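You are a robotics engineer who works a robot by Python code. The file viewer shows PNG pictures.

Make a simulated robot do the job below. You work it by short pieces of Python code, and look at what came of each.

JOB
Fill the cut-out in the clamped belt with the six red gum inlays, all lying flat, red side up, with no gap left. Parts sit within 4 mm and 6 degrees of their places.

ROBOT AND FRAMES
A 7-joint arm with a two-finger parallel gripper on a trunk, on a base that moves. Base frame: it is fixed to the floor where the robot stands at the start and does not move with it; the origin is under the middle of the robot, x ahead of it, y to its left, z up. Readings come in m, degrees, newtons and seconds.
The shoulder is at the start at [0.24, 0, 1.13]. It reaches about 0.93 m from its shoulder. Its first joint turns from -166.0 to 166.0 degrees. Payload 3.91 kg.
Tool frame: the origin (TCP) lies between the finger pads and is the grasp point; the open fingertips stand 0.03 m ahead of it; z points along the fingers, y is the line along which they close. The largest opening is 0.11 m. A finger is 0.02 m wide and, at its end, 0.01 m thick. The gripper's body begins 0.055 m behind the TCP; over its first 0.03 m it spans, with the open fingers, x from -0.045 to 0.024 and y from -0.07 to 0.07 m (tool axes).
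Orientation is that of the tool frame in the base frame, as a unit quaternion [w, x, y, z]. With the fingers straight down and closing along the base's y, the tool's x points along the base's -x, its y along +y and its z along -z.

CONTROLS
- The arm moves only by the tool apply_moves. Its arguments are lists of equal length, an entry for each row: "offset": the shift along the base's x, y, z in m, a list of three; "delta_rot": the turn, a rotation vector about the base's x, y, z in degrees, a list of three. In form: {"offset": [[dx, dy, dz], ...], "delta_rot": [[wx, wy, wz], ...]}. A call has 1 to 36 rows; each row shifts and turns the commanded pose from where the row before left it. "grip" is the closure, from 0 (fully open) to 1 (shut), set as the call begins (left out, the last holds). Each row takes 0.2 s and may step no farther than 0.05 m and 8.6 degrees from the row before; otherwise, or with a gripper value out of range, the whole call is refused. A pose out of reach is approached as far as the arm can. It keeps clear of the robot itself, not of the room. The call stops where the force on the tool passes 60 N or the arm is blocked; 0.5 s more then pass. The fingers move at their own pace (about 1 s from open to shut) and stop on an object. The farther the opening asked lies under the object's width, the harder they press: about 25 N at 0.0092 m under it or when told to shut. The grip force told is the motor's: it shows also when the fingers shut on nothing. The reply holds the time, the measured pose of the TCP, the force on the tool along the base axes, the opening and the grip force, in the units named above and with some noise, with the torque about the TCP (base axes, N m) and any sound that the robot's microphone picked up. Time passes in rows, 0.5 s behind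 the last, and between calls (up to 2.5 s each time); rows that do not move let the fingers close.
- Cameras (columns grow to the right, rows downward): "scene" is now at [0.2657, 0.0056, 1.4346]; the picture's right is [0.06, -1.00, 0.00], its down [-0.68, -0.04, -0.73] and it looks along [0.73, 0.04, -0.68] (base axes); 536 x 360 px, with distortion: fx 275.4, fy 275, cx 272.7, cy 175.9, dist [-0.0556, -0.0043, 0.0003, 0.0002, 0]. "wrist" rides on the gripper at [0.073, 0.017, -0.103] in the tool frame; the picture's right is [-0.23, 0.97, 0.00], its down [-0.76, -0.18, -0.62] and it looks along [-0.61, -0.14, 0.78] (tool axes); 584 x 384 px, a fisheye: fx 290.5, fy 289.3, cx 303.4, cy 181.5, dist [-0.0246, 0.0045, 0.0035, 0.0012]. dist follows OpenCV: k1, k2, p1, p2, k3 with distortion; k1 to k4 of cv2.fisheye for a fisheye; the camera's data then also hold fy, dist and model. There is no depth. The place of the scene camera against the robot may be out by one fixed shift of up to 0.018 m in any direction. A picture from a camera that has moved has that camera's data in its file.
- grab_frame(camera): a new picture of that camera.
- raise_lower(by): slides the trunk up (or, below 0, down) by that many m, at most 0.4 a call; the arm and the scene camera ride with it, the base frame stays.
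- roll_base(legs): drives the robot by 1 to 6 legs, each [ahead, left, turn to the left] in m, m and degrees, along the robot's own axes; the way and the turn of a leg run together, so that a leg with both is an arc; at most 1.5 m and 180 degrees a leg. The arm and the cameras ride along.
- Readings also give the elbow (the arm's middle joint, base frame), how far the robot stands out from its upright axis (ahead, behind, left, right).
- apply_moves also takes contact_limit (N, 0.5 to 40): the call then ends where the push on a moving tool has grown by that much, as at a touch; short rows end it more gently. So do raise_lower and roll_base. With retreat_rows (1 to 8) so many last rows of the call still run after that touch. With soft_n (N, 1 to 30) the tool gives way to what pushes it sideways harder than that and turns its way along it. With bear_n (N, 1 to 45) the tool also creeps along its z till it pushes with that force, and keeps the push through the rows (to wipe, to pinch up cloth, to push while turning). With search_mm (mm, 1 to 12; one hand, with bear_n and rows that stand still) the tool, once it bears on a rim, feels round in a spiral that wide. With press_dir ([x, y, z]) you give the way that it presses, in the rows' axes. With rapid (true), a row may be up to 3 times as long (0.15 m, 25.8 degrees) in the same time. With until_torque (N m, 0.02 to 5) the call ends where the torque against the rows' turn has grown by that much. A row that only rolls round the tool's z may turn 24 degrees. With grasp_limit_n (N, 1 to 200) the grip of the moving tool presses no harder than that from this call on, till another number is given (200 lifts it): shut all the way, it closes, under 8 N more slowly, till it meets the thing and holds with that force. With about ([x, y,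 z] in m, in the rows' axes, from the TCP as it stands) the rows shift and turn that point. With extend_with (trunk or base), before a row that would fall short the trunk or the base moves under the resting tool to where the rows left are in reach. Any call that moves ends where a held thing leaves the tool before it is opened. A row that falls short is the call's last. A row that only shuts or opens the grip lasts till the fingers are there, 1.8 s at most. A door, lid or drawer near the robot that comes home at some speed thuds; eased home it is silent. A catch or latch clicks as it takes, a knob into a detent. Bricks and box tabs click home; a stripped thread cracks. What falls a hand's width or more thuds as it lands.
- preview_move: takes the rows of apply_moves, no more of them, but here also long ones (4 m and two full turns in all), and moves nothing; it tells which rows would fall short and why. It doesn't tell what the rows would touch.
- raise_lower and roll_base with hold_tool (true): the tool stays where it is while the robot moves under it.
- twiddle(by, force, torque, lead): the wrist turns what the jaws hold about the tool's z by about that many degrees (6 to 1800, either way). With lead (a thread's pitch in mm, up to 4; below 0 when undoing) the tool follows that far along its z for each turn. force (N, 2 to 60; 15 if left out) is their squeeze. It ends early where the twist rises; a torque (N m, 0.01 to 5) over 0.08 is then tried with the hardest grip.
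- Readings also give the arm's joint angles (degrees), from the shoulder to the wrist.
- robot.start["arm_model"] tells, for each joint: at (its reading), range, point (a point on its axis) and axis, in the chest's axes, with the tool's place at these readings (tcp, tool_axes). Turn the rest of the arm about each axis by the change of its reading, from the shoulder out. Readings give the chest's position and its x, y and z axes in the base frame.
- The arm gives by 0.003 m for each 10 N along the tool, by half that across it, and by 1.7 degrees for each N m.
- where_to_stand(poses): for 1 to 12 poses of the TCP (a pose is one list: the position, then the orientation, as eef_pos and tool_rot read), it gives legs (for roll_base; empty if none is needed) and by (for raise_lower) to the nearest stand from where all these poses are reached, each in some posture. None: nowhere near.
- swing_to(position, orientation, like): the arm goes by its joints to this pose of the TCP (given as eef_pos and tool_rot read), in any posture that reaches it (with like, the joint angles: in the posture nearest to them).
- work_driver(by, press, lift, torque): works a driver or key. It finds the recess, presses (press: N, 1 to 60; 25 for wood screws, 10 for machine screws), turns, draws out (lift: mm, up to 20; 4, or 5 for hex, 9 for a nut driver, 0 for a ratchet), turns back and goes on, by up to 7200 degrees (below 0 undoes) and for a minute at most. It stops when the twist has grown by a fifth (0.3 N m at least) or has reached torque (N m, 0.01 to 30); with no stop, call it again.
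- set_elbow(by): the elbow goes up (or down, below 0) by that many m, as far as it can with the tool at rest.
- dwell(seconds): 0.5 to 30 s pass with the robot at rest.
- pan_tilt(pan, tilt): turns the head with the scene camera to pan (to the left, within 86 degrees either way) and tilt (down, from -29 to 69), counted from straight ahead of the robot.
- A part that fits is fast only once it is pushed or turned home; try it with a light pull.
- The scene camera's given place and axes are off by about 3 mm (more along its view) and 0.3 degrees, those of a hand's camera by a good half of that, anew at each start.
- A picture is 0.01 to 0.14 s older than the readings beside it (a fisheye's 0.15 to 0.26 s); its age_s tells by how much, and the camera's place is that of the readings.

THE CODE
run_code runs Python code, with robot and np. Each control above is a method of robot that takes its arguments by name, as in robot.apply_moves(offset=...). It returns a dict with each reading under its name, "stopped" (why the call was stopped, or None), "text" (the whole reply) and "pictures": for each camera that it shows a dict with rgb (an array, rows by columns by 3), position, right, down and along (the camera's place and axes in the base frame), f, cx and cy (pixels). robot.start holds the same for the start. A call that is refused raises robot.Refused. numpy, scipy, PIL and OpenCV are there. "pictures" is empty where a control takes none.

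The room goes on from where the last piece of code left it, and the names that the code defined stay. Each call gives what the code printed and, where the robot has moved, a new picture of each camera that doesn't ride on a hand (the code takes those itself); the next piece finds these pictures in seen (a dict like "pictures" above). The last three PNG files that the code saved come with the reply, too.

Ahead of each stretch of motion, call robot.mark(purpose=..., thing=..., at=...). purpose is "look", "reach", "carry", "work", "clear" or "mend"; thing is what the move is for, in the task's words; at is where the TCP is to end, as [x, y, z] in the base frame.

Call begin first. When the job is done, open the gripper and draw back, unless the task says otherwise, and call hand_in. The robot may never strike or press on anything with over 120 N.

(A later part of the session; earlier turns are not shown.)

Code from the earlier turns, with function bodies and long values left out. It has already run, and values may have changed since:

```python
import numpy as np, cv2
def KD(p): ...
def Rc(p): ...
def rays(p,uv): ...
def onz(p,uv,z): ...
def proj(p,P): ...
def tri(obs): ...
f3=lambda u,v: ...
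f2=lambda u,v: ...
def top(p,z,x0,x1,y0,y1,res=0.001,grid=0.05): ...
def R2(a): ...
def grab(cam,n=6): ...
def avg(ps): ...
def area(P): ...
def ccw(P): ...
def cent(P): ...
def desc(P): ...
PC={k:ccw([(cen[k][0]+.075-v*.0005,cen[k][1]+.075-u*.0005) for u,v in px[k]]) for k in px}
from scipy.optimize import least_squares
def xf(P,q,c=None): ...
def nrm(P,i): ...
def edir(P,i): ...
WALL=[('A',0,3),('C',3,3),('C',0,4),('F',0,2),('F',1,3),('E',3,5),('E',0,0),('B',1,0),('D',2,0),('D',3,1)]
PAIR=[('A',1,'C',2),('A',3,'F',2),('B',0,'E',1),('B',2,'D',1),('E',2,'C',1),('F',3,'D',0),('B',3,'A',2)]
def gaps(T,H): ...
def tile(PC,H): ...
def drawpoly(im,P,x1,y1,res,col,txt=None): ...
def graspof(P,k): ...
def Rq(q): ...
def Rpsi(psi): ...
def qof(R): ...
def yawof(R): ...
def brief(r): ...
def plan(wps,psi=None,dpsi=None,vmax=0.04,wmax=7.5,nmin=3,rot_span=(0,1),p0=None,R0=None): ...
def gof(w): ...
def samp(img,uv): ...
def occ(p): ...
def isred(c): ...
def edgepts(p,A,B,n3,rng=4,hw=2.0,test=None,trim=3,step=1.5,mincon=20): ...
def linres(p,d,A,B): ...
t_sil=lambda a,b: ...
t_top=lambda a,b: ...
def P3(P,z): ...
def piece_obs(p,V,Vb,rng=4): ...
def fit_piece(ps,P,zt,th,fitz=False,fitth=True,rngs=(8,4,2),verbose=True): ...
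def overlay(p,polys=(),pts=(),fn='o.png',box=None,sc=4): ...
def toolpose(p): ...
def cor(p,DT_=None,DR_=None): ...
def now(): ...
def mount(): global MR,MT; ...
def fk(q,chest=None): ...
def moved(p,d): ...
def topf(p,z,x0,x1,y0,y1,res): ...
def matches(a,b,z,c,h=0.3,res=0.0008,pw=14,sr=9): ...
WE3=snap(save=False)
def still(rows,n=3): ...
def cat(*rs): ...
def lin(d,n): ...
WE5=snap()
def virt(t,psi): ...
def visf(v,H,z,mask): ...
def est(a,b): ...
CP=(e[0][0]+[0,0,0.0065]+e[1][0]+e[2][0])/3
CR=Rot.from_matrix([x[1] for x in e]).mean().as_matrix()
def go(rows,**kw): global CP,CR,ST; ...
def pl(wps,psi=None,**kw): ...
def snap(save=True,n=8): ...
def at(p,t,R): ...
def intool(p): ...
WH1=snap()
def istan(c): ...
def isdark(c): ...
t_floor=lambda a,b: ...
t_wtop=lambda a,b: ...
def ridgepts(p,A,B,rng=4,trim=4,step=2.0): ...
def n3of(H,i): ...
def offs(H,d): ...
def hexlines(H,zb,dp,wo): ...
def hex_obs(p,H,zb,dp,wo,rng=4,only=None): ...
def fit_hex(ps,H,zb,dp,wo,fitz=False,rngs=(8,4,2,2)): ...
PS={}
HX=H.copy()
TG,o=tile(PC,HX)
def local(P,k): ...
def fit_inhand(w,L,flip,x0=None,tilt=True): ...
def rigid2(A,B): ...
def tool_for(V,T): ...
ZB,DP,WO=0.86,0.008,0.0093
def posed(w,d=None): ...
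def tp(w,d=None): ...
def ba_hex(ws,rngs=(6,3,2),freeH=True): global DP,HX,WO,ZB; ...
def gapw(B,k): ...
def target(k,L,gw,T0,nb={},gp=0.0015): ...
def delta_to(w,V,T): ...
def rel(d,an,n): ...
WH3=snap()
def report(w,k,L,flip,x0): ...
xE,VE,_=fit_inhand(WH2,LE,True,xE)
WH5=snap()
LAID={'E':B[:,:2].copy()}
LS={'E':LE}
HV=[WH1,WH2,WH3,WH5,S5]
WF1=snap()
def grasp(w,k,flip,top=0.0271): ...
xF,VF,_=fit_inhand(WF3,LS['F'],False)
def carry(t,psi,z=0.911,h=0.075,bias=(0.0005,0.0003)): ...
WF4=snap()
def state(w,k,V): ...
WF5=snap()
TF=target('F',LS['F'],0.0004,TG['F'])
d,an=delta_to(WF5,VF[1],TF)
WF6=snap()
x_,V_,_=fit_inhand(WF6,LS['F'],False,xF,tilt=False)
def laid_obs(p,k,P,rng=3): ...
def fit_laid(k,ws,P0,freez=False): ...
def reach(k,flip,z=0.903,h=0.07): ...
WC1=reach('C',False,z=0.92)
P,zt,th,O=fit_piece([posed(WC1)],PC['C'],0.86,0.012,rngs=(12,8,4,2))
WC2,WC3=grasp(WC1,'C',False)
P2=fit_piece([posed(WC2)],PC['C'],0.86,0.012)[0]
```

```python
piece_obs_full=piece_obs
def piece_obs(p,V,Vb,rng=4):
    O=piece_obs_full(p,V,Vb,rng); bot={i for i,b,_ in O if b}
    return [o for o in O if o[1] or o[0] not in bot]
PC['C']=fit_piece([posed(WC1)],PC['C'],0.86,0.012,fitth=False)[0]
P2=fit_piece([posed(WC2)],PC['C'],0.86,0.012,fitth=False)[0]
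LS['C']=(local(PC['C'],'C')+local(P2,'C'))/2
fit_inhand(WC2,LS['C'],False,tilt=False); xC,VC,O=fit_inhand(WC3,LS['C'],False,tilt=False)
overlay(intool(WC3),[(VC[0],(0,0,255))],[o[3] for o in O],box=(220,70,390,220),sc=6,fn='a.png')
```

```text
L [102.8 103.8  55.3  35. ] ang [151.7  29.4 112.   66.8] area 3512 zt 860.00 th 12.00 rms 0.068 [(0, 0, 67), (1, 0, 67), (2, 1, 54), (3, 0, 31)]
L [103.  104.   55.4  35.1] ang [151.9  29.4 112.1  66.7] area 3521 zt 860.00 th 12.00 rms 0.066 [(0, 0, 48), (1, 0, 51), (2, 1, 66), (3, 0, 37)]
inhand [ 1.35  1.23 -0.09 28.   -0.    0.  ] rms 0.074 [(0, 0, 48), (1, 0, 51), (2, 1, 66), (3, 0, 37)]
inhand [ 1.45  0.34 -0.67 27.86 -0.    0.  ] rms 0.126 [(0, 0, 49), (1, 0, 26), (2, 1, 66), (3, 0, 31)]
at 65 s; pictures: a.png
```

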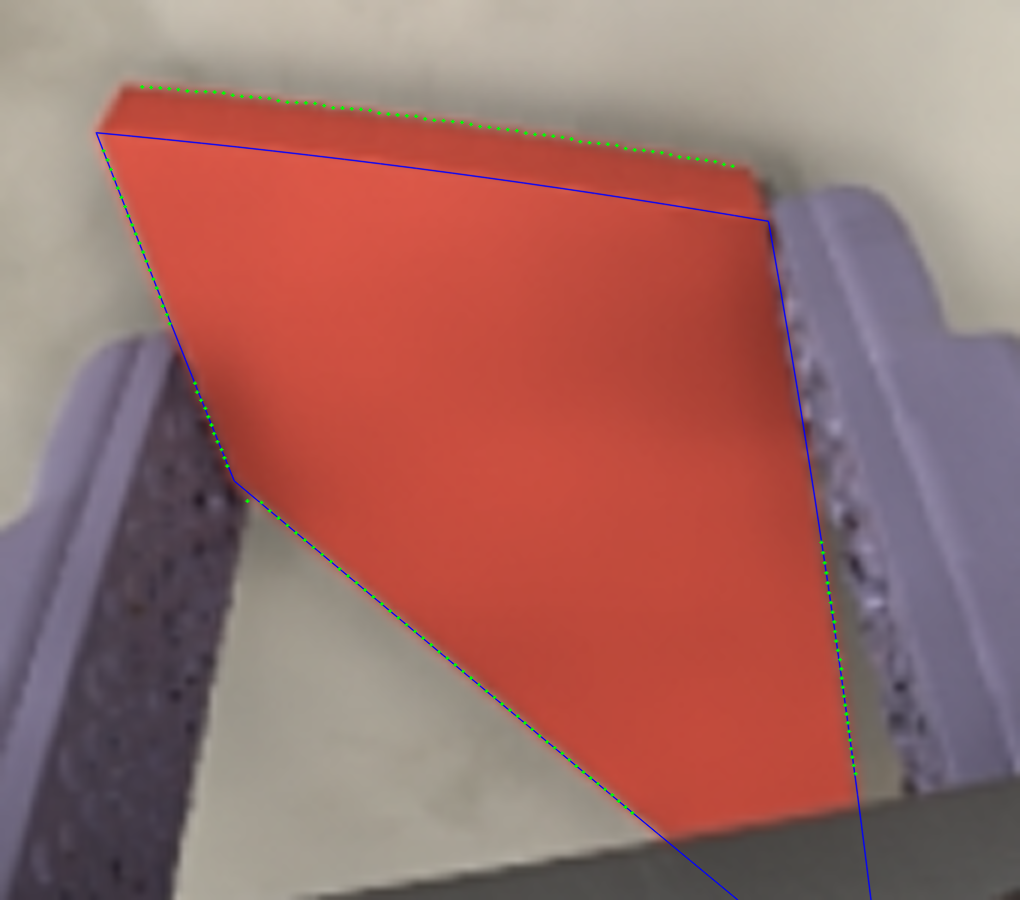

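```python
def gapn(P,k):
    out=[]
    for a,i,b,l in PAIR+[('A',2,'D',0),('B',3,'C',1)]:
        if b==k: a,i,b,l=b,l,a,i
        if a!=k or b not in LAID: continue
        Q=LAID[b]; n=nrm(Q,l); u=np.array([-n[1],n[0]]); A_,B_=P[i,:2],P[(i+1)%4,:2]; lo,hi=sorted([Q[l]@u,Q[(l+1)%4]@u])
        f=[(np.clip(X@u,lo,hi)-A_@u)/((B_-A_)@u) for X in (A_,B_)]
        out.append((b,np.array([(A_+ff*(B_-A_)-Q[l])@n*1000 for ff in f])))
    return out
def show(P,k): print('  walls',gapw(P,k),'neighbours',[(b,np.round(g,2)) for b,g in gapn(P,k)])
def target2(k,T0,gw,gp,ww=None):
    L=LS[k]; an,t=rigid2(L,T0); T=lambda x:L@R2(np.radians(x[2])).T+x[:2]/1000; ww=ww or {}
    def res(x):
        P=T(x); r=[(-(P[(i+j)%4]-HX[w])@nrm(HX,w)*1000-(gw[w] if isinstance(gw,dict) else gw))*ww.get(w,1) for kk,i,w in WALL if kk==k for j in(0,1)]
        for b,g in gapn(P,k): r+=list((g-(gp[b] if isinstance(gp,dict) else gp))*ww.get(b,1))
        return np.array(r)
    o=least_squares(res,np.r_[t*1000,np.degrees(an)]); show(T(o.x),k); return T(o.x)
target2('C',TG['C'],0.8,1.6)
TC=target2('C',TG['C'],{3:1.2,4:2.0},1.2)
t,psi=tool_for(VC[1],TC); print(t,psi)
rows,pv=carry(t,psi,z=0.9155)
assert 'every row is in reach' in pv
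robot.mark(purpose='carry',thing='red gum inlay',at=[*map(float,t),0.901])
go(rows); WC4=snap()
HV.append(WC4); ba_hex(HV)
B=state(WC4,'C',VC); show(B,'C'); fit_inhand(WC4,LS['C'],False,xC)
overlay(posed(WC4),[(V,(0,0,255)) for V in hexlines(HX,ZB,DP,WO)[:1]]+[(P3(LAID[k],ZB+.004),(0,255,255)) for k in LAID]+[(VC[0]@tp(WC4)[1].T+tp(WC4)[0],(255,255,0))],[o[3] for o in WC4['O']],box=(150,0,510,240))
```

```text
walls [(3, array([ 0.12, -0.24])), (4, array([1.38, 0.32]))] neighbours [('E', array([1.35, 0.22]))]
  walls [(3, array([0.54, 0.19])), (4, array([2.58, 1.52]))] neighbours [('E', array([ 0.96, -0.15]))]
[1.1367859  0.26416558] 189.11206035973706
24 every row is in reach
t 69.7 pos [1.1364, 0.2614, 0.9147] yaw 188.83 tilt [-0.11 -0.12] F [-0.5, -0.9, -0.6] T [-0.01, 0.01, 0.02] w 0.0499 gf 12.4 
   q [-89.5, 95.4, 93.9, 136.3, 89.0, 83.2, 50.4] elbow [1.2902, 0.5896, 1.1621] chest z 1.1292 stopped None
   cmd [1136.29  263.87  915.5 ] est-cmd [ 0.69 -2.09 -0.37] fk-cmd [ 0.54 -1.03 -0.67] yaw 189.11 / 188.92 tilt [-0.16 -0.16]
L [150.2  55.3  72.6 109.5 103.9  90.2] ang [151.9 110.3 114.9 131.4 151.8  59.7] area 18896 [864.41   7.74   9.27]
[ 0.57 -0.07  0.7  -0.08 -0.05  0.01] [(0, 2, 62, 0.05), (0, 0, 59, -0.03), (0, 1, 59, 0.01), (1, 2, 26, -0.12), (1, 0, 20, 0.09), (2, 2, 43, -0.13), (2, 0, 38, 0.24), (3, 2, 35, -0.07), (3, 0, 36, 0.06), (5, 2, 30, 0.07), (5, 0, 28, -0.11), (5, 1, 28, -0.01)]
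[-0.3  -0.4  -0.27  0.02 -0.01 -0.05] [(0, 2, 46, 0.04), (0, 1, 27, -0.04), (3, 2, 75, 0.05), (3, 0, 72, -0.05), (3, 1, 69, -0.01), (4, 2, 22, 0.0), (4, 0, 32, 0.0), (4, 1, 34, 0.02)]
[-0.25  0.98 -0.35  0.05 -0.02 -0.06] [(0, 2, 46, 0.04), (0, 1, 27, -0.07), (3, 2, 85, 0.05), (3, 0, 82, -0.04), (3, 1, 78, -0.03), (4, 2, 18, 0.02), (4, 0, 20, 0.03), (4, 1, 25, -0.03), (5, 2, 15, 0.01)]
[-0.05 -0.03  0.01  0.02 -0.05 -0.13] [(0, 2, 45, 0.03), (0, 1, 27, -0.1), (3, 2, 85, 0.06), (3, 0, 82, -0.04), (3, 1, 78, -0.05), (4, 2, 13, 0.02), (4, 0, 22, 0.02), (4, 1, 29, -0.01), (5, 2, 25, 0.03)]
[ 2.08 -8.7  -4.46 -0.07  0.04  0.05] [(0, 2, 35, 0.01), (1, 2, 12, -0.01), (2, 2, 14, 0.01), (3, 2, 21, 0.02), (4, 2, 24, 0.0), (5, 2, 16, 0.01)]
[ 0.1  -0.26 -0.07  0.05  0.02  0.01] [(0, 2, 69, -0.03), (0, 0, 67, 0.01), (0, 1, 65, 0.03), (1, 2, 26, -0.06), (1, 0, 41, 0.09), (2, 2, 62, 0.03), (2, 0, 30, -0.17), (3, 2, 26, -0.01), (3, 0, 15, 0.01), (3, 1, 16, 0.13)]
[-0.23 -0.21  0.17  0.01  0.04  0.04] [(0, 2, 63, -0.02), (0, 0, 53, 0.01), (0, 1, 51, 0.03), (1, 2, 34, -0.08), (1, 0, 42, 0.11), (2, 2, 69, -0.0), (3, 2, 21, -0.02), (3, 0, 14, -0.04), (3, 1, 15, 0.13)]
[ 0.18  0.26 -0.05  0.02 -0.01  0.08] [(0, 2, 61, -0.03), (0, 0, 29, 0.03), (0, 1, 28, 0.09), (3, 2, 42, -0.05), (3, 0, 26, -0.05), (3, 1, 28, 0.14), (5, 2, 18, -0.01)]
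[(3, array([-1.59, -2.  ])), (4, array([ 0.72, -0.5 ]))] bottom over belt [10.85 10.48 10.79 10.95] tips over belt 18.98
  walls [(3, array([-1.59, -2.  ])), (4, array([ 0.72, -0.5 ]))] neighbours [('E', array([3.38, 2.12]))]
inhand [ 8.300e-01 -2.020e+00 -4.400e-01  3.173e+01 -2.000e-02  4.000e-01] rms 0.404 [(0, 0, 51), (2, 1, 64), (3, 0, 21)]
at 70 s; pictures: scene, w0.png, o.png
```

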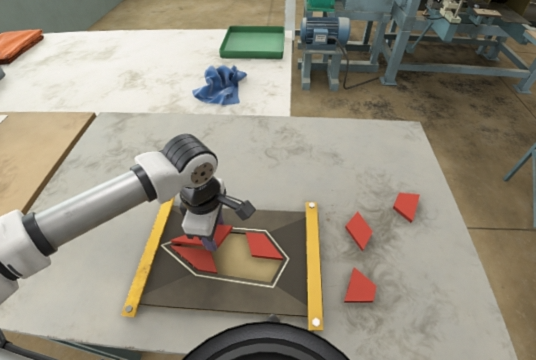

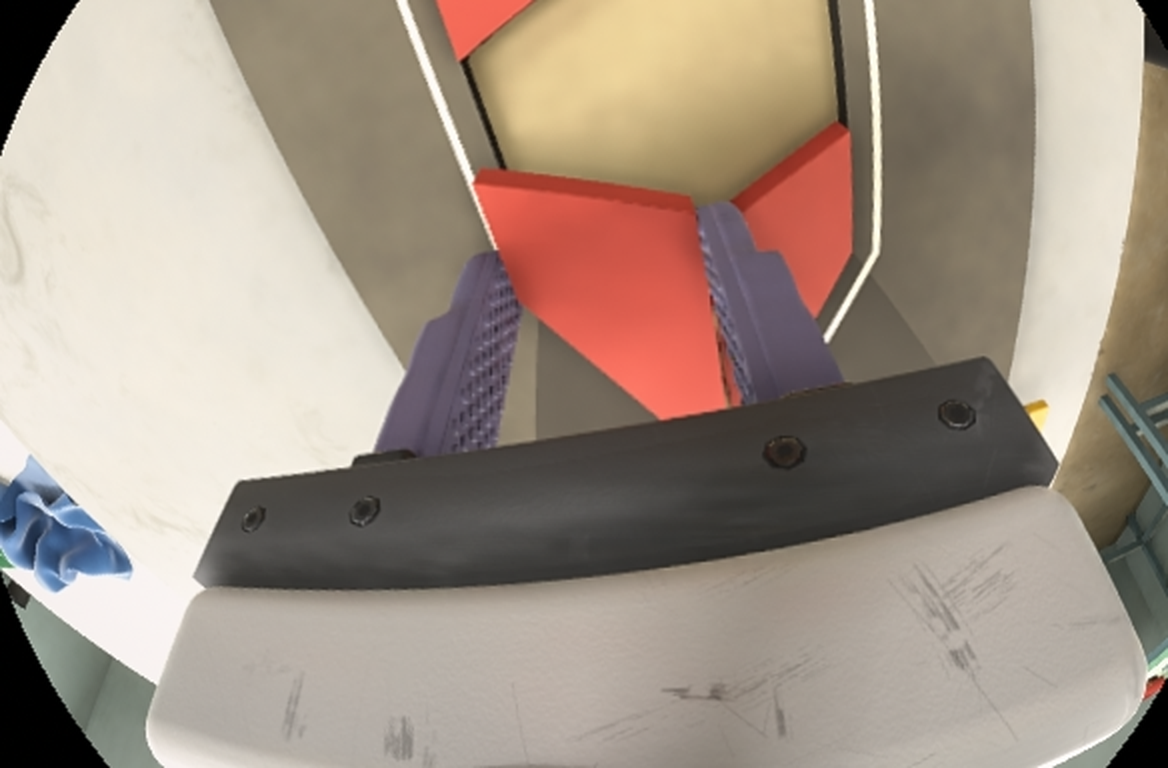

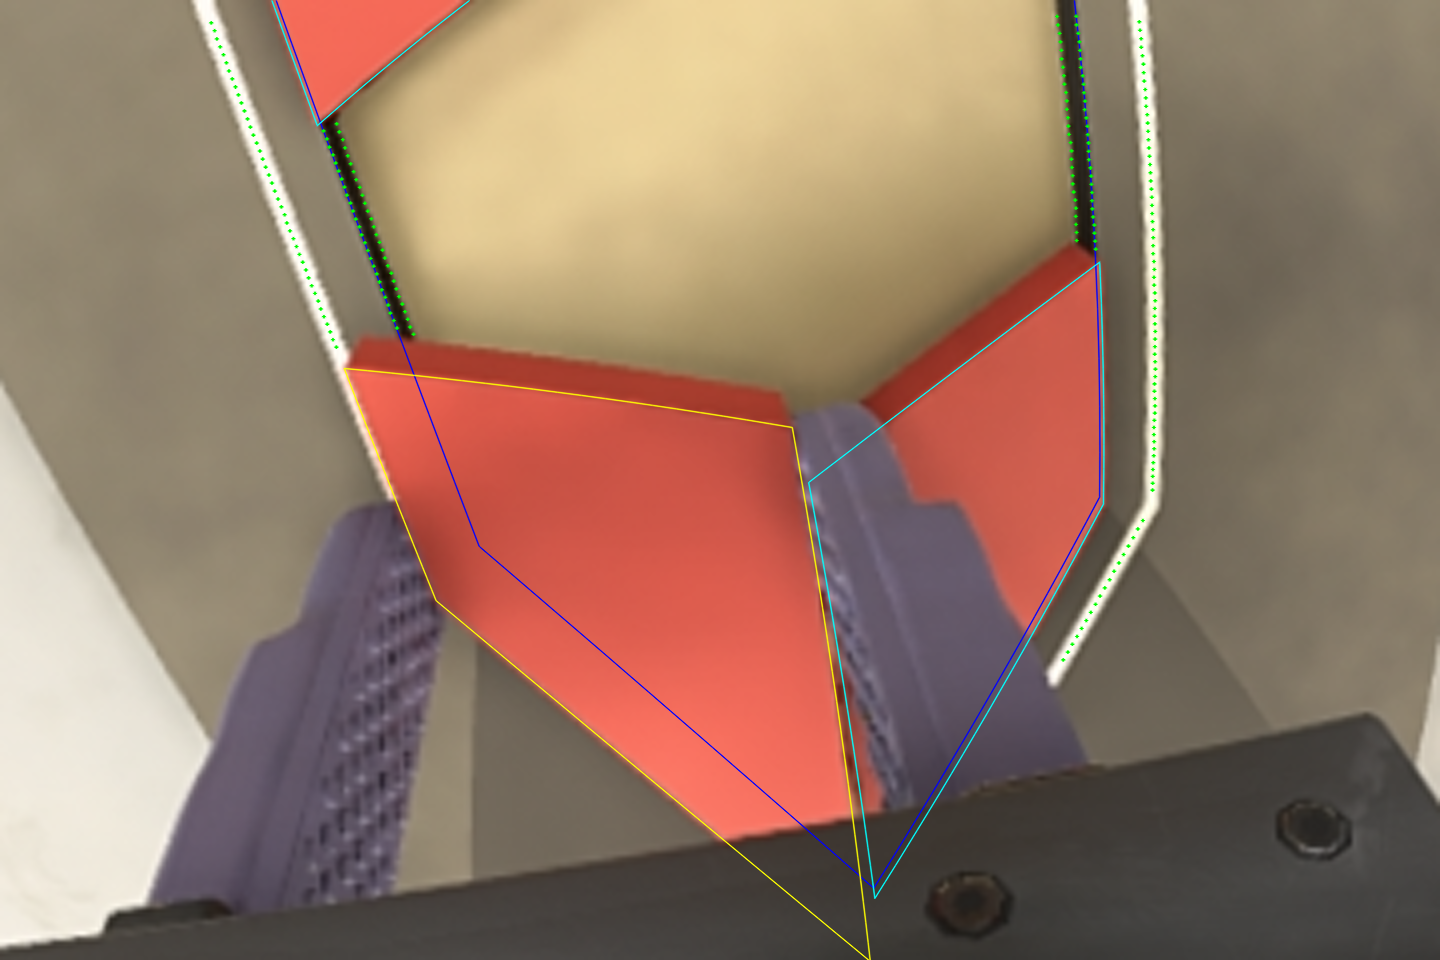

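```python
import inspect
GAM=1.0
def edgepts(p,A,B,n3,rng=4,hw=2.0,test=None,trim=3,step=1.5,mincon=20):
    L=np.linalg.norm(np.diff(proj(p,[A,B]),axis=0)); m=int((L-2*trim)/step)
    if m<2: return np.zeros((0,2))
    f=np.linspace(trim/L,1-trim/L,m); P=A+(B-A)*f[:,None]; uv=proj(p,P); t=proj(p,P+(B-A)*1e-3)-uv; t/=np.linalg.norm(t,axis=1)[:,None]
    n=np.c_[t[:,1],-t[:,0]]; n*=np.sign(((proj(p,P+n3*1e-4)-uv)*n).sum(1))[:,None]
    out=[];ds=0.25; ss=np.arange(-rng-hw-1,rng+hw+1.01,ds); k=int(round(hw/ds))
    prof=sum(samp(p['f32'],uv[:,None]+ss[None,:,None]*n[:,None]+d*t[:,None]) for d in(-.7,0,.7))/3
    M=occ(p) if p['model']=='fisheye' else np.zeros(p['f32'].shape[:2])
    for i in range(m):
        u=np.round(uv[i]).astype(int)
        if not(0<=u[0]<M.shape[1] and 0<=u[1]<M.shape[0]) or M[u[1],u[0]]: continue
        pr=prof[i]; idx=np.where(abs(ss)<=rng)[0]; g=np.linalg.norm(pr[idx+3]-pr[idx-3],axis=1)
        if test is not None: g=g*test(pr[idx-k],pr[idx+k])
        if g.max()<=0: continue
        j=idx[g.argmax()]; ok=np.linalg.norm(pr[j-k]-pr[j+k])>=mincon; pr=(pr/255)**GAM
        for it in range(2):
            if not ok: break
            ci,co=pr[j-k],pr[j+k]; d=ci-co
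            a=(pr[j-k:j+k+1]-co)@d/(d@d); cr=np.where((a[:-1]>=.5)&(a[1:]<.5))[0]
            if len(cr)==0: ok=False;break
            c=cr[np.argmin(abs(cr-k))]; s0=ss[j-k+c]+ds*(a[c]-.5)/(a[c]-a[c+1]); j=int(np.clip(round((s0-ss[0])/ds),k,len(ss)-k-1))
        if ok and abs(s0)<=rng+0.5: out.append(uv[i]+s0*n[i])
    return np.array(out).reshape(-1,2)
for GAM in (1.0,1.6,2.2):
    print('GAM',GAM)
    Pe=fit_piece([cor(WE3)],PC['E'],0.86,0.012,fitth=False,rngs=(3,2))[0]; Le=local(Pe,'E'); print(graspof(Pe,'E')['w'])
    for ww in (WE5,WH3): fit_inhand(ww,Le,True,xE,tilt=False)
    ba_hex([WH1,WH3,WF4],rngs=(2,)); print('width',-(HX[0]-HX[3])@nrm(HX,3))
# edge profiles
def profile(p,A,B,f0=.2,f1=.8):
    P=A+(B-A)*np.linspace(f0,f1,200)[:,None]; uv=proj(p,P); t=proj(p,P+(B-A)*1e-3)-uv; t/=np.linalg.norm(t,axis=1)[:,None]; n=np.c_[t[:,1],-t[:,0]]
    ss=np.arange(-4,4.01,.5); return np.round(samp(p['f32'],uv[:,None]+ss[None,:,None]*n[:,None]).mean(0).T).astype(int)
V=P3(HX,ZB); print(profile(posed(WF4),V[1],V[2])); V=P3(PC['E'],.86); print(profile(cor(WE3),V[3],V[0],.5,.9))
```

```text
GAM 1.0
L [39.2 53.6 90.1 89.6] ang [152.   58.3 119.4  30.3] area 2928 zt 860.00 th 12.00 rms 0.076 [(0, 0, 41), (1, 1, 57), (2, 0, 57), (3, 0, 53)]
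0.04540431387879529
inhand [-1.33  0.32 -0.51 25.76 -0.    0.  ] rms 0.110 [(0, 0, 28), (1, 1, 61), (2, 0, 34), (3, 0, 43)]
inhand [-1.24  0.31 -0.71 25.32 -0.    0.  ] rms 0.131 [(0, 0, 23), (1, 1, 62), (2, 0, 34), (3, 0, 42)]
L [149.7  55.1  72.3 109.2 103.5  89.9] ang [151.9 110.3 114.9 131.4 151.8  59.7] area 18771 [864.89   7.72   9.23]
[ 0.64  0.06  0.5  -0.09 -0.05  0.01] [(0, 2, 62, 0.05), (0, 0, 59, -0.03), (0, 1, 59, 0.01), (1, 2, 26, -0.11), (1, 0, 20, 0.1), (2, 2, 43, -0.13), (2, 0, 38, 0.24), (3, 2, 35, -0.05), (3, 0, 36, 0.06), (5, 2, 30, 0.07), (5, 0, 28, -0.11), (5, 1, 28, -0.01)]
[-0.61  0.46 -0.36  0.04 -0.02 -0.08] [(0, 2, 46, 0.03), (0, 1, 27, -0.08), (3, 2, 85, 0.05), (3, 0, 82, -0.05), (3, 1, 78, -0.03), (4, 2, 18, 0.02), (4, 0, 20, 0.02), (4, 1, 25, -0.02), (5, 2, 15, 0.03)]
[-0.02 -0.53 -0.1   0.05  0.02  0.01] [(0, 2, 69, -0.03), (0, 0, 67, 0.0), (0, 1, 65, 0.03), (1, 2, 26, -0.07), (1, 0, 41, 0.08), (2, 2, 62, 0.03), (2, 0, 30, -0.17), (3, 2, 26, -0.01), (3, 0, 15, 0.0), (3, 1, 16, 0.13)]
width 0.09591282664831972
GAM 1.6
L [39.2 53.6 90.6 90. ] ang [151.8  58.5 119.5  30.2] area 2946 zt 860.00 th 12.00 rms 0.080 [(0, 0, 41), (1, 1, 57), (2, 0, 57), (3, 0, 54)]
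0.04548277031275605
inhand [-1.34  0.32 -0.58 25.82 -0.    0.  ] rms 0.124 [(0, 0, 28), (1, 1, 61), (2, 0, 34), (3, 0, 43)]
inhand [-1.39  0.26 -0.72 25.84 -0.    0.  ] rms 0.116 [(0, 0, 23), (1, 1, 61), (2, 0, 34), (3, 0, 43)]
L [149.7  55.1  72.3 109.2 103.6  90.1] ang [151.9 110.2 115.  131.4 151.8  59.7] area 18793 [864.93   8.01   9.21]
[ 0.65  0.01  0.46 -0.07 -0.05  0.  ] [(0, 2, 62, 0.02), (0, 0, 59, -0.01), (0, 1, 59, 0.0), (1, 2, 26, -0.09), (1, 0, 19, 0.06), (2, 2, 43, -0.08), (2, 0, 38, 0.18), (3, 2, 35, -0.02), (3, 0, 37, 0.01), (5, 2, 30, 0.05), (5, 0, 28, -0.1), (5, 1, 28, 0.0)]
[-0.6   0.53 -0.34  0.02 -0.02 -0.08] [(0, 2, 46, 0.04), (0, 1, 27, -0.09), (3, 2, 85, -0.0), (3, 0, 82, -0.01), (3, 1, 78, -0.0), (4, 2, 18, -0.03), (4, 0, 20, 0.04), (4, 1, 25, -0.01), (5, 2, 15, 0.02)]
[-0.03 -0.54 -0.09  0.07  0.    0.01] [(0, 2, 69, -0.05), (0, 0, 67, 0.04), (0, 1, 65, -0.0), (1, 2, 26, -0.04), (1, 0, 41, 0.06), (2, 2, 62, 0.07), (2, 0, 30, -0.29), (3, 2, 26, -0.03), (3, 0, 16, 0.1), (3, 1, 16, 0.03)]
width 0.0960182724400681
GAM 2.2
L [39.3 53.5 91.1 90.4] ang [151.6  58.7 119.6  30.1] area 2961 zt 860.00 th 12.00 rms 0.102 [(0, 0, 41), (1, 1, 57), (2, 0, 56), (3, 0, 54)]
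0.045511100838014906
inhand [-1.33  0.34 -0.63 25.86 -0.    0.  ] rms 0.143 [(0, 0, 28), (1, 1, 61), (2, 0, 34), (3, 0, 42)]
inhand [-1.5   0.24 -0.71 26.35 -0.    0.  ] rms 0.120 [(0, 0, 23), (1, 1, 61), (2, 0, 34), (3, 0, 43)]
L [149.7  55.1  72.2 109.3 103.7  90.2] ang [151.9 110.2 115.2 131.3 151.8  59.7] area 18812 [864.93   8.27   9.19]
[ 0.67 -0.05  0.43 -0.05 -0.04 -0.  ] [(0, 2, 62, -0.01), (0, 0, 59, 0.05), (0, 1, 59, 0.01), (1, 2, 26, -0.08), (1, 0, 19, 0.01), (2, 2, 43, -0.03), (2, 0, 38, 0.12), (3, 2, 35, 0.0), (3, 0, 37, -0.03), (5, 2, 30, 0.03), (5, 0, 28, -0.08), (5, 1, 28, 0.01)]
[-0.63  0.6  -0.32 -0.   -0.03 -0.08] [(0, 2, 46, 0.06), (0, 1, 28, -0.13), (3, 2, 85, -0.05), (3, 0, 82, 0.02), (3, 1, 78, 0.02), (4, 2, 18, -0.08), (4, 0, 20, 0.06), (4, 1, 25, 0.01), (5, 2, 15, 0.02)]
[-0.03 -0.54 -0.09  0.09 -0.01  0.01] [(0, 2, 69, -0.07), (0, 0, 67, 0.09), (0, 1, 65, -0.02), (1, 2, 26, -0.0), (1, 0, 40, 0.03), (2, 2, 62, 0.11), (2, 0, 29, -0.59), (3, 2, 26, -0.04), (3, 0, 16, 0.18), (3, 1, 16, -0.06)]
width 0.09612072627273147
[[105 105 105 105 105 106 110 122 138 151 157 159 161 163 165 167 170]
 [ 96  96  96  96  95  95  99 109 123 134 139 141 142 144 145 147 150]
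 [ 83  83  82  81  79  77  78  84  94 101 102 102 102 102 103 104 106]]
[[214 213 213 214 218 224 232 237 240 240 241 244 247 250 251 252 252]
 [206 205 204 203 201 197 191 180 164 148 135 128 126 125 125 125 125]
 [194 194 192 191 188 184 177 165 148 130 117 109 105 104 104 104 104]]
at 70 s; pictures: none, as the robot has not moved
```

```python
GAM=1.6
ba_hex(HV,rngs=(2,)); print('width',-(HX[0]-HX[3])@nrm(HX,3))
LS['E']=local(fit_piece([cor(WE3)],PC['E'],0.86,0.012,fitth=False,rngs=(3,2))[0],'E')
LS['F']=local(fit_piece([posed(WF1)],PC['F'],0.86,0.012,fitth=False,rngs=(3,2))[0],'F')
LS['C']=local(fit_piece([posed(WC1)],PC['C'],0.86,0.012,fitth=False,rngs=(3,2))[0],'C')
for k in LS: print(k,graspof(LS[k],k)['w'])
def laid_obs2(p,k,P,rng=2):
    O=laid_obs(p,k,P,rng); Vb=P3(P,ZB-0.008)
    for i in range(4):
        n=n3of(P,i)
        if (p['position']-Vb[i])@n>0.004 and not any(kk==k and ii==i for kk,ii,_ in WALL):
            uv=edgepts(p,Vb[i],Vb[(i+1)%4],n,rng,test=t_sil,step=2)
            if len(uv)>=4: O.append((i,1,uv))
    return O
def fit_laid2(k,ws,P0,freez=False,frees=False):
    an,t=rigid2(LS[k],P0); x=np.r_[t*1000,np.degrees(an),0,0]; T=lambda x:(1+x[4]/100)*LS[k]@R2(np.radians(x[2])).T+x[:2]/1000
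    for rng in (3,2,1.5):
        O=[(p,i,b,rays(p,uv)) for p in map(posed,ws) for i,b,uv in laid_obs2(p,k,T(x),rng)]; x0=x.copy()
        VV=lambda x:[P3(T(x),ZB+0.004+x[3]/1000),P3(T(x),ZB-DP)]
        def res(x):
            V=VV(x); return np.concatenate([linres(p,d,V[b][i],V[b][(i+1)%4]) for p,i,b,d in O]+[(x-x0)*.05,[x[3]*(0 if freez else 100),x[4]*(0 if frees else 100)]])
        o=least_squares(res,x,loss='soft_l1',f_scale=0.3); x=o.x
    V=VV(x)
    print(k,gapw(T(x),k),'dz %.2f scale %.2f%%'%(x[3],x[4]),[(i,b,len(d),round(float(np.median(linres(p,d,V[b][i],V[b][(i+1)%4]))),2)) for p,i,b,d in O]); return T(x)
fit_laid2('E',[WH5,WC4],LAID['E'],True,True);fit_laid2('E',[WH5,WC4],LAID['E'],False,True);fit_laid2('E',[WH5],LAID['E'],False,True)
fit_laid2('F',[WF6,WC4],LAID['F'],True,True);Ff=fit_laid2('F',[WF6],LAID['F'],False,True)
overlay(posed(WF6),[(P3(HX,ZB),(0,0,255)),(P3(Ff,ZB+.004),(0,255,255))],box=(225,0,385,200),sc=6,fn='a.png')
overlay(posed(WH5),box=(245,45,375,225),sc=6,fn='b.png')
```

```text
L [150.2  55.3  72.6 109.5 104.   90.4] ang [151.9 110.3 115.  131.3 151.8  59.7] area 18925 [864.41   8.05   9.23]
[ 0.59 -0.15  0.63 -0.06 -0.05  0.01] [(0, 2, 62, 0.02), (0, 0, 59, -0.01), (0, 1, 59, -0.0), (1, 2, 26, -0.09), (1, 0, 19, 0.04), (2, 2, 43, -0.07), (2, 0, 38, 0.18), (3, 2, 35, -0.03), (3, 0, 37, 0.0), (5, 2, 31, 0.06), (5, 0, 28, -0.1), (5, 1, 28, 0.0)]
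[-0.31 -0.36 -0.26  0.01 -0.02 -0.05] [(0, 2, 46, 0.05), (0, 1, 28, -0.09), (3, 2, 75, 0.01), (3, 0, 72, -0.02), (3, 1, 69, 0.01), (4, 2, 24, -0.05), (4, 0, 32, 0.04), (4, 1, 35, 0.0)]
[-0.23  1.02 -0.36  0.03 -0.02 -0.06] [(0, 2, 46, 0.05), (0, 1, 28, -0.13), (3, 2, 85, 0.01), (3, 0, 82, -0.02), (3, 1, 77, -0.0), (4, 2, 18, -0.03), (4, 0, 20, 0.04), (4, 1, 25, -0.01), (5, 2, 15, 0.01)]
[-0.07 -0.    0.02  0.01 -0.05 -0.13] [(0, 2, 45, 0.05), (0, 1, 26, -0.12), (3, 2, 84, 0.01), (3, 0, 82, -0.01), (3, 1, 78, -0.02), (4, 2, 13, -0.06), (4, 0, 23, 0.01), (4, 1, 29, -0.02), (5, 2, 26, 0.02)]
[ 2.16 -8.6  -4.44 -0.07  0.04  0.06] [(0, 2, 34, 0.01), (1, 2, 12, -0.02), (2, 2, 13, 0.0), (3, 2, 21, 0.02), (4, 2, 24, -0.0), (5, 2, 16, 0.02)]
[ 0.1  -0.3  -0.08  0.08  0.    0.02] [(0, 2, 69, -0.05), (0, 0, 67, 0.04), (0, 1, 65, 0.01), (1, 2, 26, -0.01), (1, 0, 41, 0.05), (2, 2, 61, 0.09), (2, 0, 31, -0.43), (3, 2, 26, -0.03), (3, 0, 16, 0.1), (3, 1, 17, 0.04)]
[-0.23 -0.2   0.16  0.    0.01  0.03] [(0, 2, 63, -0.04), (0, 0, 52, 0.04), (0, 1, 51, -0.0), (1, 2, 34, -0.06), (1, 0, 42, 0.08), (2, 2, 69, 0.01), (3, 2, 21, -0.04), (3, 0, 14, 0.04), (3, 1, 15, 0.06)]
[ 0.17  0.28 -0.    0.   -0.02  0.09] [(0, 2, 60, -0.05), (0, 0, 29, 0.07), (0, 1, 28, 0.05), (3, 2, 42, -0.05), (3, 0, 27, 0.07), (3, 1, 28, 0.04), (5, 2, 18, -0.02)]
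width 0.09635343238583771
L [39.2 53.6 90.6 90. ] ang [151.8  58.5 119.5  30.2] area 2946 zt 860.00 th 12.00 rms 0.080 [(0, 0, 41), (1, 1, 57), (2, 0, 57), (3, 0, 54)]
L [71.7 41.4 56.8 67.3] ang [ 47.6 131.3  67.8 113.3] area 2870 zt 860.00 th 12.00 rms 0.097 [(0, 1, 78), (1, 0, 37), (2, 0, 56), (3, 0, 76)]
L [102.7 103.9  55.3  35.2] ang [151.8  29.5 112.   66.7] area 3521 zt 860.00 th 12.00 rms 0.060 [(0, 0, 67), (1, 0, 67), (2, 1, 55), (3, 0, 31)]
E 0.0454827703127561
F 0.05275355580411263
C 0.05069887889709934
E [(5, array([1.41, 1.43])), (0, array([1.02, 1.08]))] dz 0.25 scale -0.72% [(0, 0, 33, -0.05), (1, 0, 49, 0.11), (2, 0, 36, 0.0), (3, 0, 33, 0.01), (1, 1, 45, 0.03), (0, 0, 27, 0.06), (1, 0, 32, -0.04), (3, 0, 15, 0.1), (1, 1, 31, -0.41)]
E [(5, array([1.33, 1.34])), (0, array([0.98, 1.04]))] dz 0.00 scale -0.48% [(0, 0, 33, -0.11), (1, 0, 49, 0.04), (2, 0, 36, 0.0), (3, 0, 33, -0.04), (1, 1, 45, 0.13), (0, 0, 27, 0.16), (1, 0, 32, -0.1), (3, 0, 14, 0.19), (1, 1, 31, -0.29)]
E [(5, array([1.32, 1.39])), (0, array([1.01, 1.1 ]))] dz 0.00 scale -0.51% [(0, 0, 33, -0.04), (1, 0, 49, -0.04), (2, 0, 36, -0.0), (3, 0, 33, 0.0), (1, 1, 45, 0.02)]
F [(2, array([ 0.22, -0.03])), (3, array([1.32, 1.19]))] dz 1.72 scale -1.93% [(1, 0, 28, -0.04), (2, 0, 44, -0.02), (3, 0, 60, -0.01), (1, 0, 12, 0.04), (2, 1, 17, -0.01)]
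F [(2, array([0.4 , 0.18])), (3, array([0.74, 0.63]))] dz -0.00 scale -0.61% [(1, 0, 29, -0.03), (2, 0, 44, -0.01), (3, 0, 61, -0.01)]
at 70 s; pictures: a.png, b.png
```

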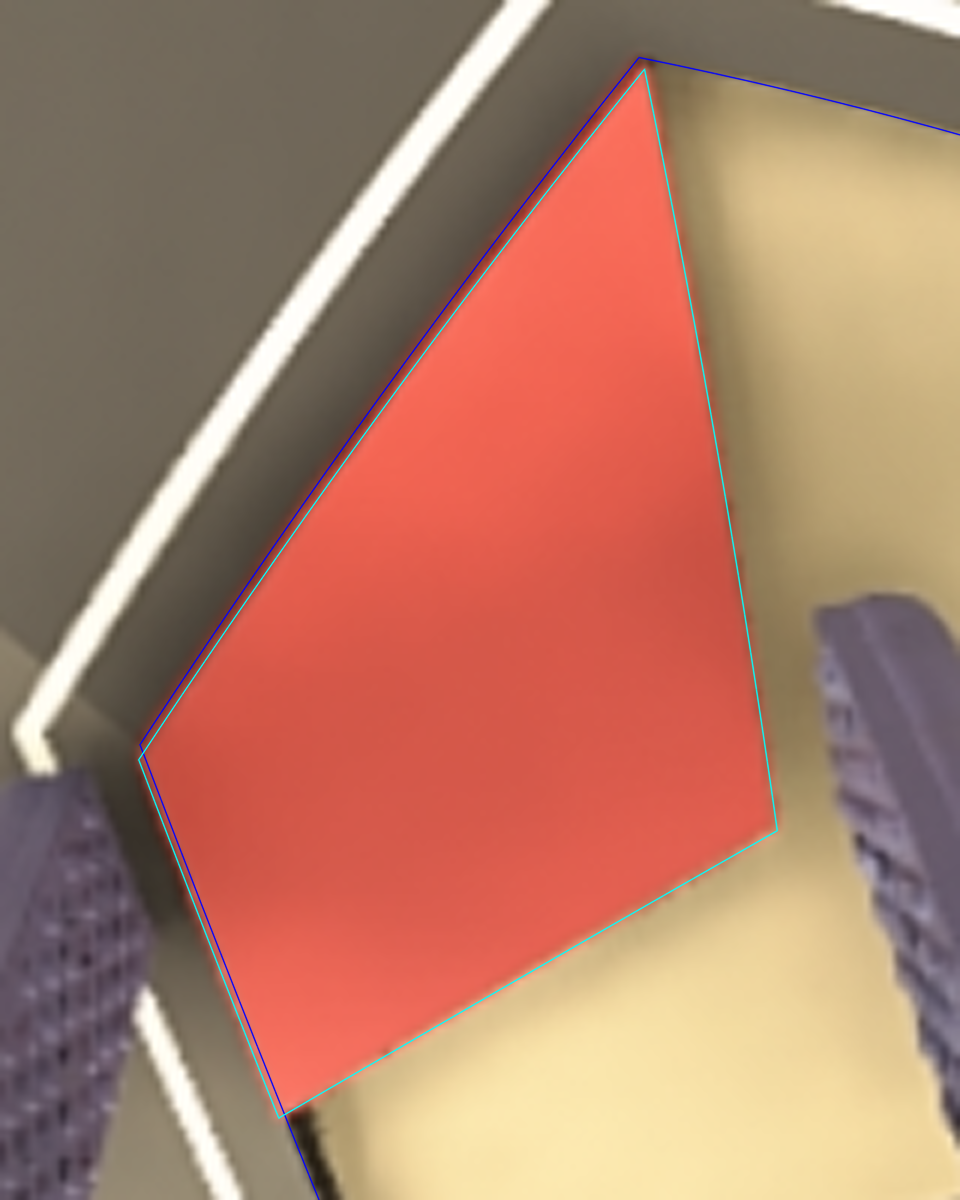

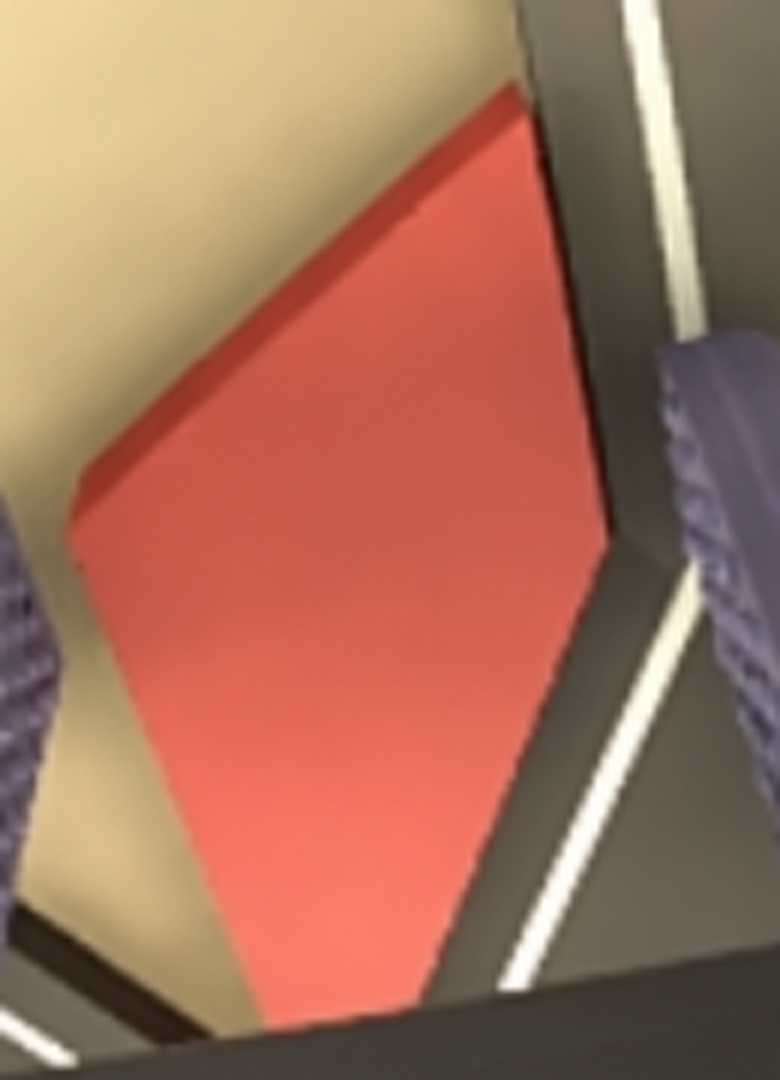

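```python
for k in LS: LS[k]=LS[k]*0.9945
LAID['E']=fit_laid2('E',[WH5,WC4],LAID['E']); LAID['F']=fit_laid2('F',[WF6,WC4],LAID['F'])
xC,VC,O=fit_inhand(WC3,LS['C'],False,tilt=False)
B=state(WC4,'C',VC); show(B,'C')
def bygap(k,T0,gw,alignto):
    """piece with edge alignto=(i,wall) parallel to that wall and given mean gaps to two walls"""
    L=LS[k]; i,wl=alignto; an=edir(HX,wl)-edir(L,i); P=L@R2(an).T; A=[];b=[]
    for kk,i,w in WALL:
        if kk==k: n=nrm(HX,w); A.append(n); b.append(HX[w]@n-gw[w]/1000-(P[i]+P[(i+1)%4])@n/2)
    P=P+np.linalg.solve(A,b); show(P,k); return P
TC=bygap('C',TG['C'],{3:0.65,4:2.0},(0,4))
d,an=delta_to(WC4,VC[1],TC)
```

```text
E [(5, array([1.36, 1.35])), (0, array([1.  , 1.04]))] dz 0.00 scale 0.00% [(0, 0, 33, -0.09), (1, 0, 49, 0.05), (2, 0, 36, 0.02), (3, 0, 33, -0.01), (1, 1, 45, 0.14), (0, 0, 27, 0.17), (1, 0, 32, -0.1), (3, 0, 14, 0.21), (1, 1, 31, -0.29)]
F [(2, array([0.28, 0.05])), (3, array([0.72, 0.61]))] dz 0.00 scale -0.00% [(1, 0, 29, -0.05), (2, 0, 45, 0.19), (3, 0, 61, -0.03), (1, 0, 13, -0.1), (2, 1, 19, -1.57)]
inhand [ 1.78  0.38 -0.62 27.2  -0.    0.  ] rms 0.123 [(0, 0, 49), (1, 0, 26), (2, 1, 66), (3, 0, 31)]
[(3, array([-1.34, -1.74])), (4, array([ 1.1 , -0.11]))] bottom over belt [11.57 11.19 11.49 11.67] tips over belt 19.02
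  walls [(3, array([-1.34, -1.74])), (4, array([ 1.1 , -0.11]))] neighbours [('E', array([3.33, 2.33]))]
  walls [(3, array([0.65, 0.65])), (4, array([2., 2.]))] neighbours [('E', array([-0.19, -0.17]))]
shift [1.79 2.73] turn 0.68
at 70 s; pictures: none, as the robot has not moved
```

```python
nE=-nrm(HX,3); d1=d-0.0014*nE
go(still(cat(rel([*d1,-0.004],an,2),rel([0,0,-0.0057],0,3),rel([*(0.0015*nE),0],0,2)),3),contact_limit=4)
WC5=snap()
def loc(w,rngs=(5,3,2),prior=(.8,.8,.6,.1,.1,.12),laid=()):
    """pose of one view against the fixed cut-out model (and inlays that have not been touched)"""
    for rng in rngs:
        p=posed(w); V=hexlines(HX,ZB,DP,WO); O=[(V[b][i],V[b][(i+1)%6],rays(p,uv)@Rc(p),(i,b),uv) for i,b,uv in hex_obs(p,HX,ZB,DP,WO,rng)]
        for k in laid:
            W_=P3(LAID[k],ZB+.004); O+=[(W_[i],W_[(i+1)%4],rays(p,uv)@Rc(p),(k,i),uv) for i,b,uv in laid_obs(p,k,LAID[k],min(rng,3))]
        def res(d):
            p=posed(w,d); R=Rc(p); return np.concatenate([linres(p,c@R.T,A,B)/0.5 for A,B,c,_,_ in O]+[d/np.array(prior)])
        o=least_squares(res,w.get('d',np.zeros(6)),loss='soft_l1',f_scale=1.0); w['d']=o.x
    p=posed(w); w['pts']=[x[4] for x in O]
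    print('loc',np.round(w['d'],2),[(*n,len(c),round(float(np.median(linres(p,c@Rc(p).T,A,B))),2)) for A,B,c,n,_ in O])
loc(WC5,laid='F'); B=state(WC5,'C',VC); E2=fit_laid2('E',[WC5],LAID['E']); show(B,'C')
def view(w,V,box=(150,0,510,240),sc=4):
    t,R=tp(w); overlay(posed(w),[(P3(HX,ZB),(0,0,255))]+[(P3(LAID[k],ZB+.004),(0,255,255)) for k in LAID]+([(V[0]@R.T+t,(255,255,0))] if V is not None else []),box=box,sc=sc)
view(WC5,VC)
```

```text
t 71.9 pos [1.1384, 0.267, 0.9053] yaw 189.52 tilt [-0.21 -0.25] F [0.5, -0.7, 0.8] T [-0.01, -0.01, -0.04] w 0.0499 gf 12.1 
   q [-90.2, 94.8, 95.4, 136.6, 90.6, 82.5, 50.3] elbow [1.2863, 0.593, 1.1559] chest z 1.1292 stopped None
   cmd [1138.06  266.7   905.8 ] est-cmd [ 0.92 -0.42 -0.48] fk-cmd [ 0.54 -0.28 -0.37] yaw 189.79 / 189.46 tilt [-0.18 -0.26]
loc [ 0.34 -0.45  0.26  0.   -0.08  0.01] [(0, 2, 64, -0.05), (0, 0, 29, 0.09), (0, 1, 27, 0.08), (3, 2, 62, -0.04), (3, 0, 27, 0.09), (3, 1, 28, 0.07), (4, 2, 30, -0.0), (5, 2, 17, 0.02), ('F', 1, 13, -0.05)]
[(3, array([1.64, 1.51])), (4, array([2.53, 2.12]))] bottom over belt [2.06 1.64 1.88 2.14] tips over belt 9.47
E [(5, array([0.5 , 0.24])), (0, array([-0.14, -0.2 ]))] dz -0.00 scale -0.00% [(0, 0, 28, -0.0), (1, 0, 33, 0.14), (3, 0, 14, -0.02), (1, 1, 31, -0.16)]
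  walls [(3, array([1.64, 1.51])), (4, array([2.53, 2.12]))] neighbours [('E', array([-0.7 , -1.04]))]
at 72 s; pictures: scene, w0.png, o.png
```

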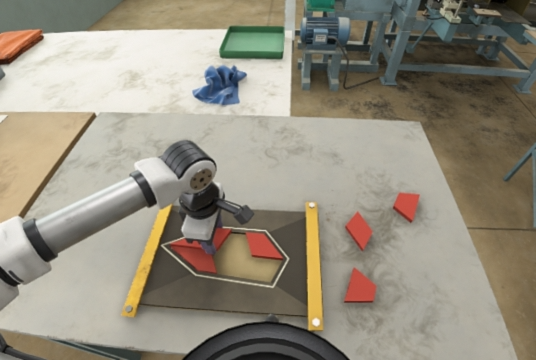

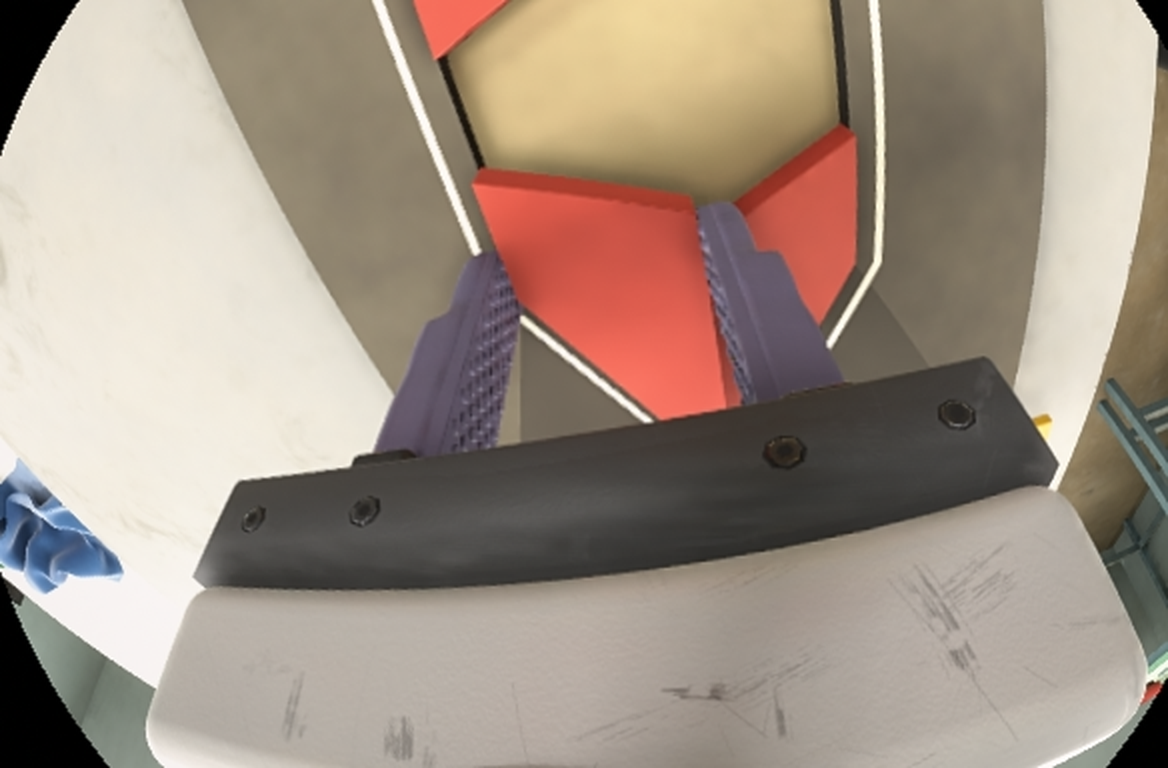

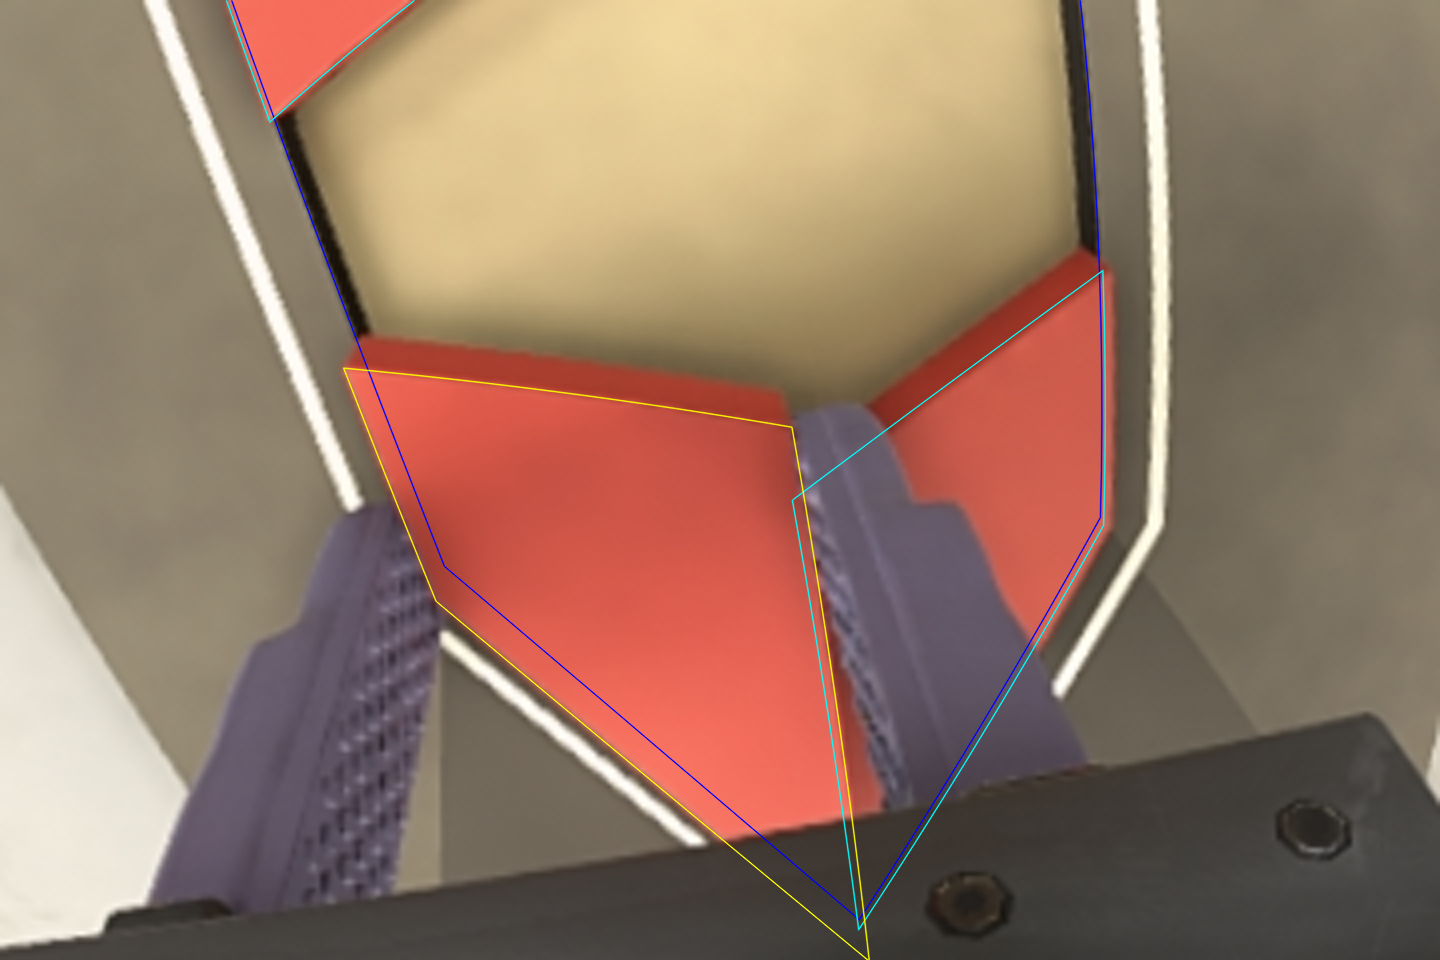

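```python
LAID['E']=E2
T1=bygap('C',TG['C'],{3:0.95,4:1.8},(0,4)); d1,an=delta_to(WC5,VC[1],T1)
T2=bygap('C',TG['C'],{3:0.7,4:0.6},(0,4)); d2,_=delta_to(WC5,VC[1],T2)
go(still(cat(rel([*d1,-0.001],an*.5,1),rel([0,0,-0.0026],0,2),rel([*(d2-d1),-0.001],0,2)),3),contact_limit=4)
WC6=snap(); loc(WC6,laid='F'); B=state(WC6,'C',VC); E2=fit_laid2('E',[WC6],LAID['E']); show(B,'C'); view(WC6,VC)
```

```text
walls [(3, array([0.95, 0.95])), (4, array([1.8, 1.8]))] neighbours [('E', array([0.41, 0.67]))]
shift [ 0.5  -0.49] turn 0.23
  walls [(3, array([0.7, 0.7])), (4, array([0.6, 0.6]))] neighbours [('E', array([0.61, 0.88]))]
shift [ 2.58 -0.34] turn 0.23
t 73.7 pos [1.141, 0.2665, 0.9016] yaw 189.64 tilt [-0.32 -0.26] F [0.4, -1.9, 0.2] T [0.02, 0.03, 0.03] w 0.0499 gf 12.4 
   q [-90.5, 94.5, 96.2, 136.2, 91.2, 82.2, 50.8] elbow [1.2905, 0.5957, 1.1563] chest z 1.1292 stopped None
   cmd [1140.64  266.35  901.2 ] est-cmd [ 0.88 -0.07  0.05] fk-cmd [ 1.49  0.95 -0.72] yaw 189.90 / 189.57 tilt [-0.28 -0.19]
loc [ 0.57  0.03 -0.11 -0.01 -0.11 -0.04] [(0, 2, 63, -0.04), (0, 0, 28, 0.04), (0, 1, 27, 0.05), (3, 2, 63, -0.04), (3, 0, 31, 0.12), (3, 1, 30, 0.04), (4, 2, 29, -0.03), (5, 2, 18, 0.03), ('F', 1, 11, -0.04)]
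[(3, array([1.61, 1.52])), (4, array([1.2 , 0.92]))] bottom over belt [-2.41 -2.87 -2.51 -2.28] tips over belt 5.04
E [(5, array([-0.17,  0.08])), (0, array([-0.34, -0.18]))] dz -0.00 scale -0.00% [(0, 0, 29, -0.0), (1, 0, 34, 0.13), (3, 0, 15, 0.01), (1, 1, 33, -0.07)]
  walls [(3, array([1.61, 1.52])), (4, array([1.2 , 0.92]))] neighbours [('E', array([0.04, 0.05]))]
at 74 s; pictures: scene, w0.png, o.png
```

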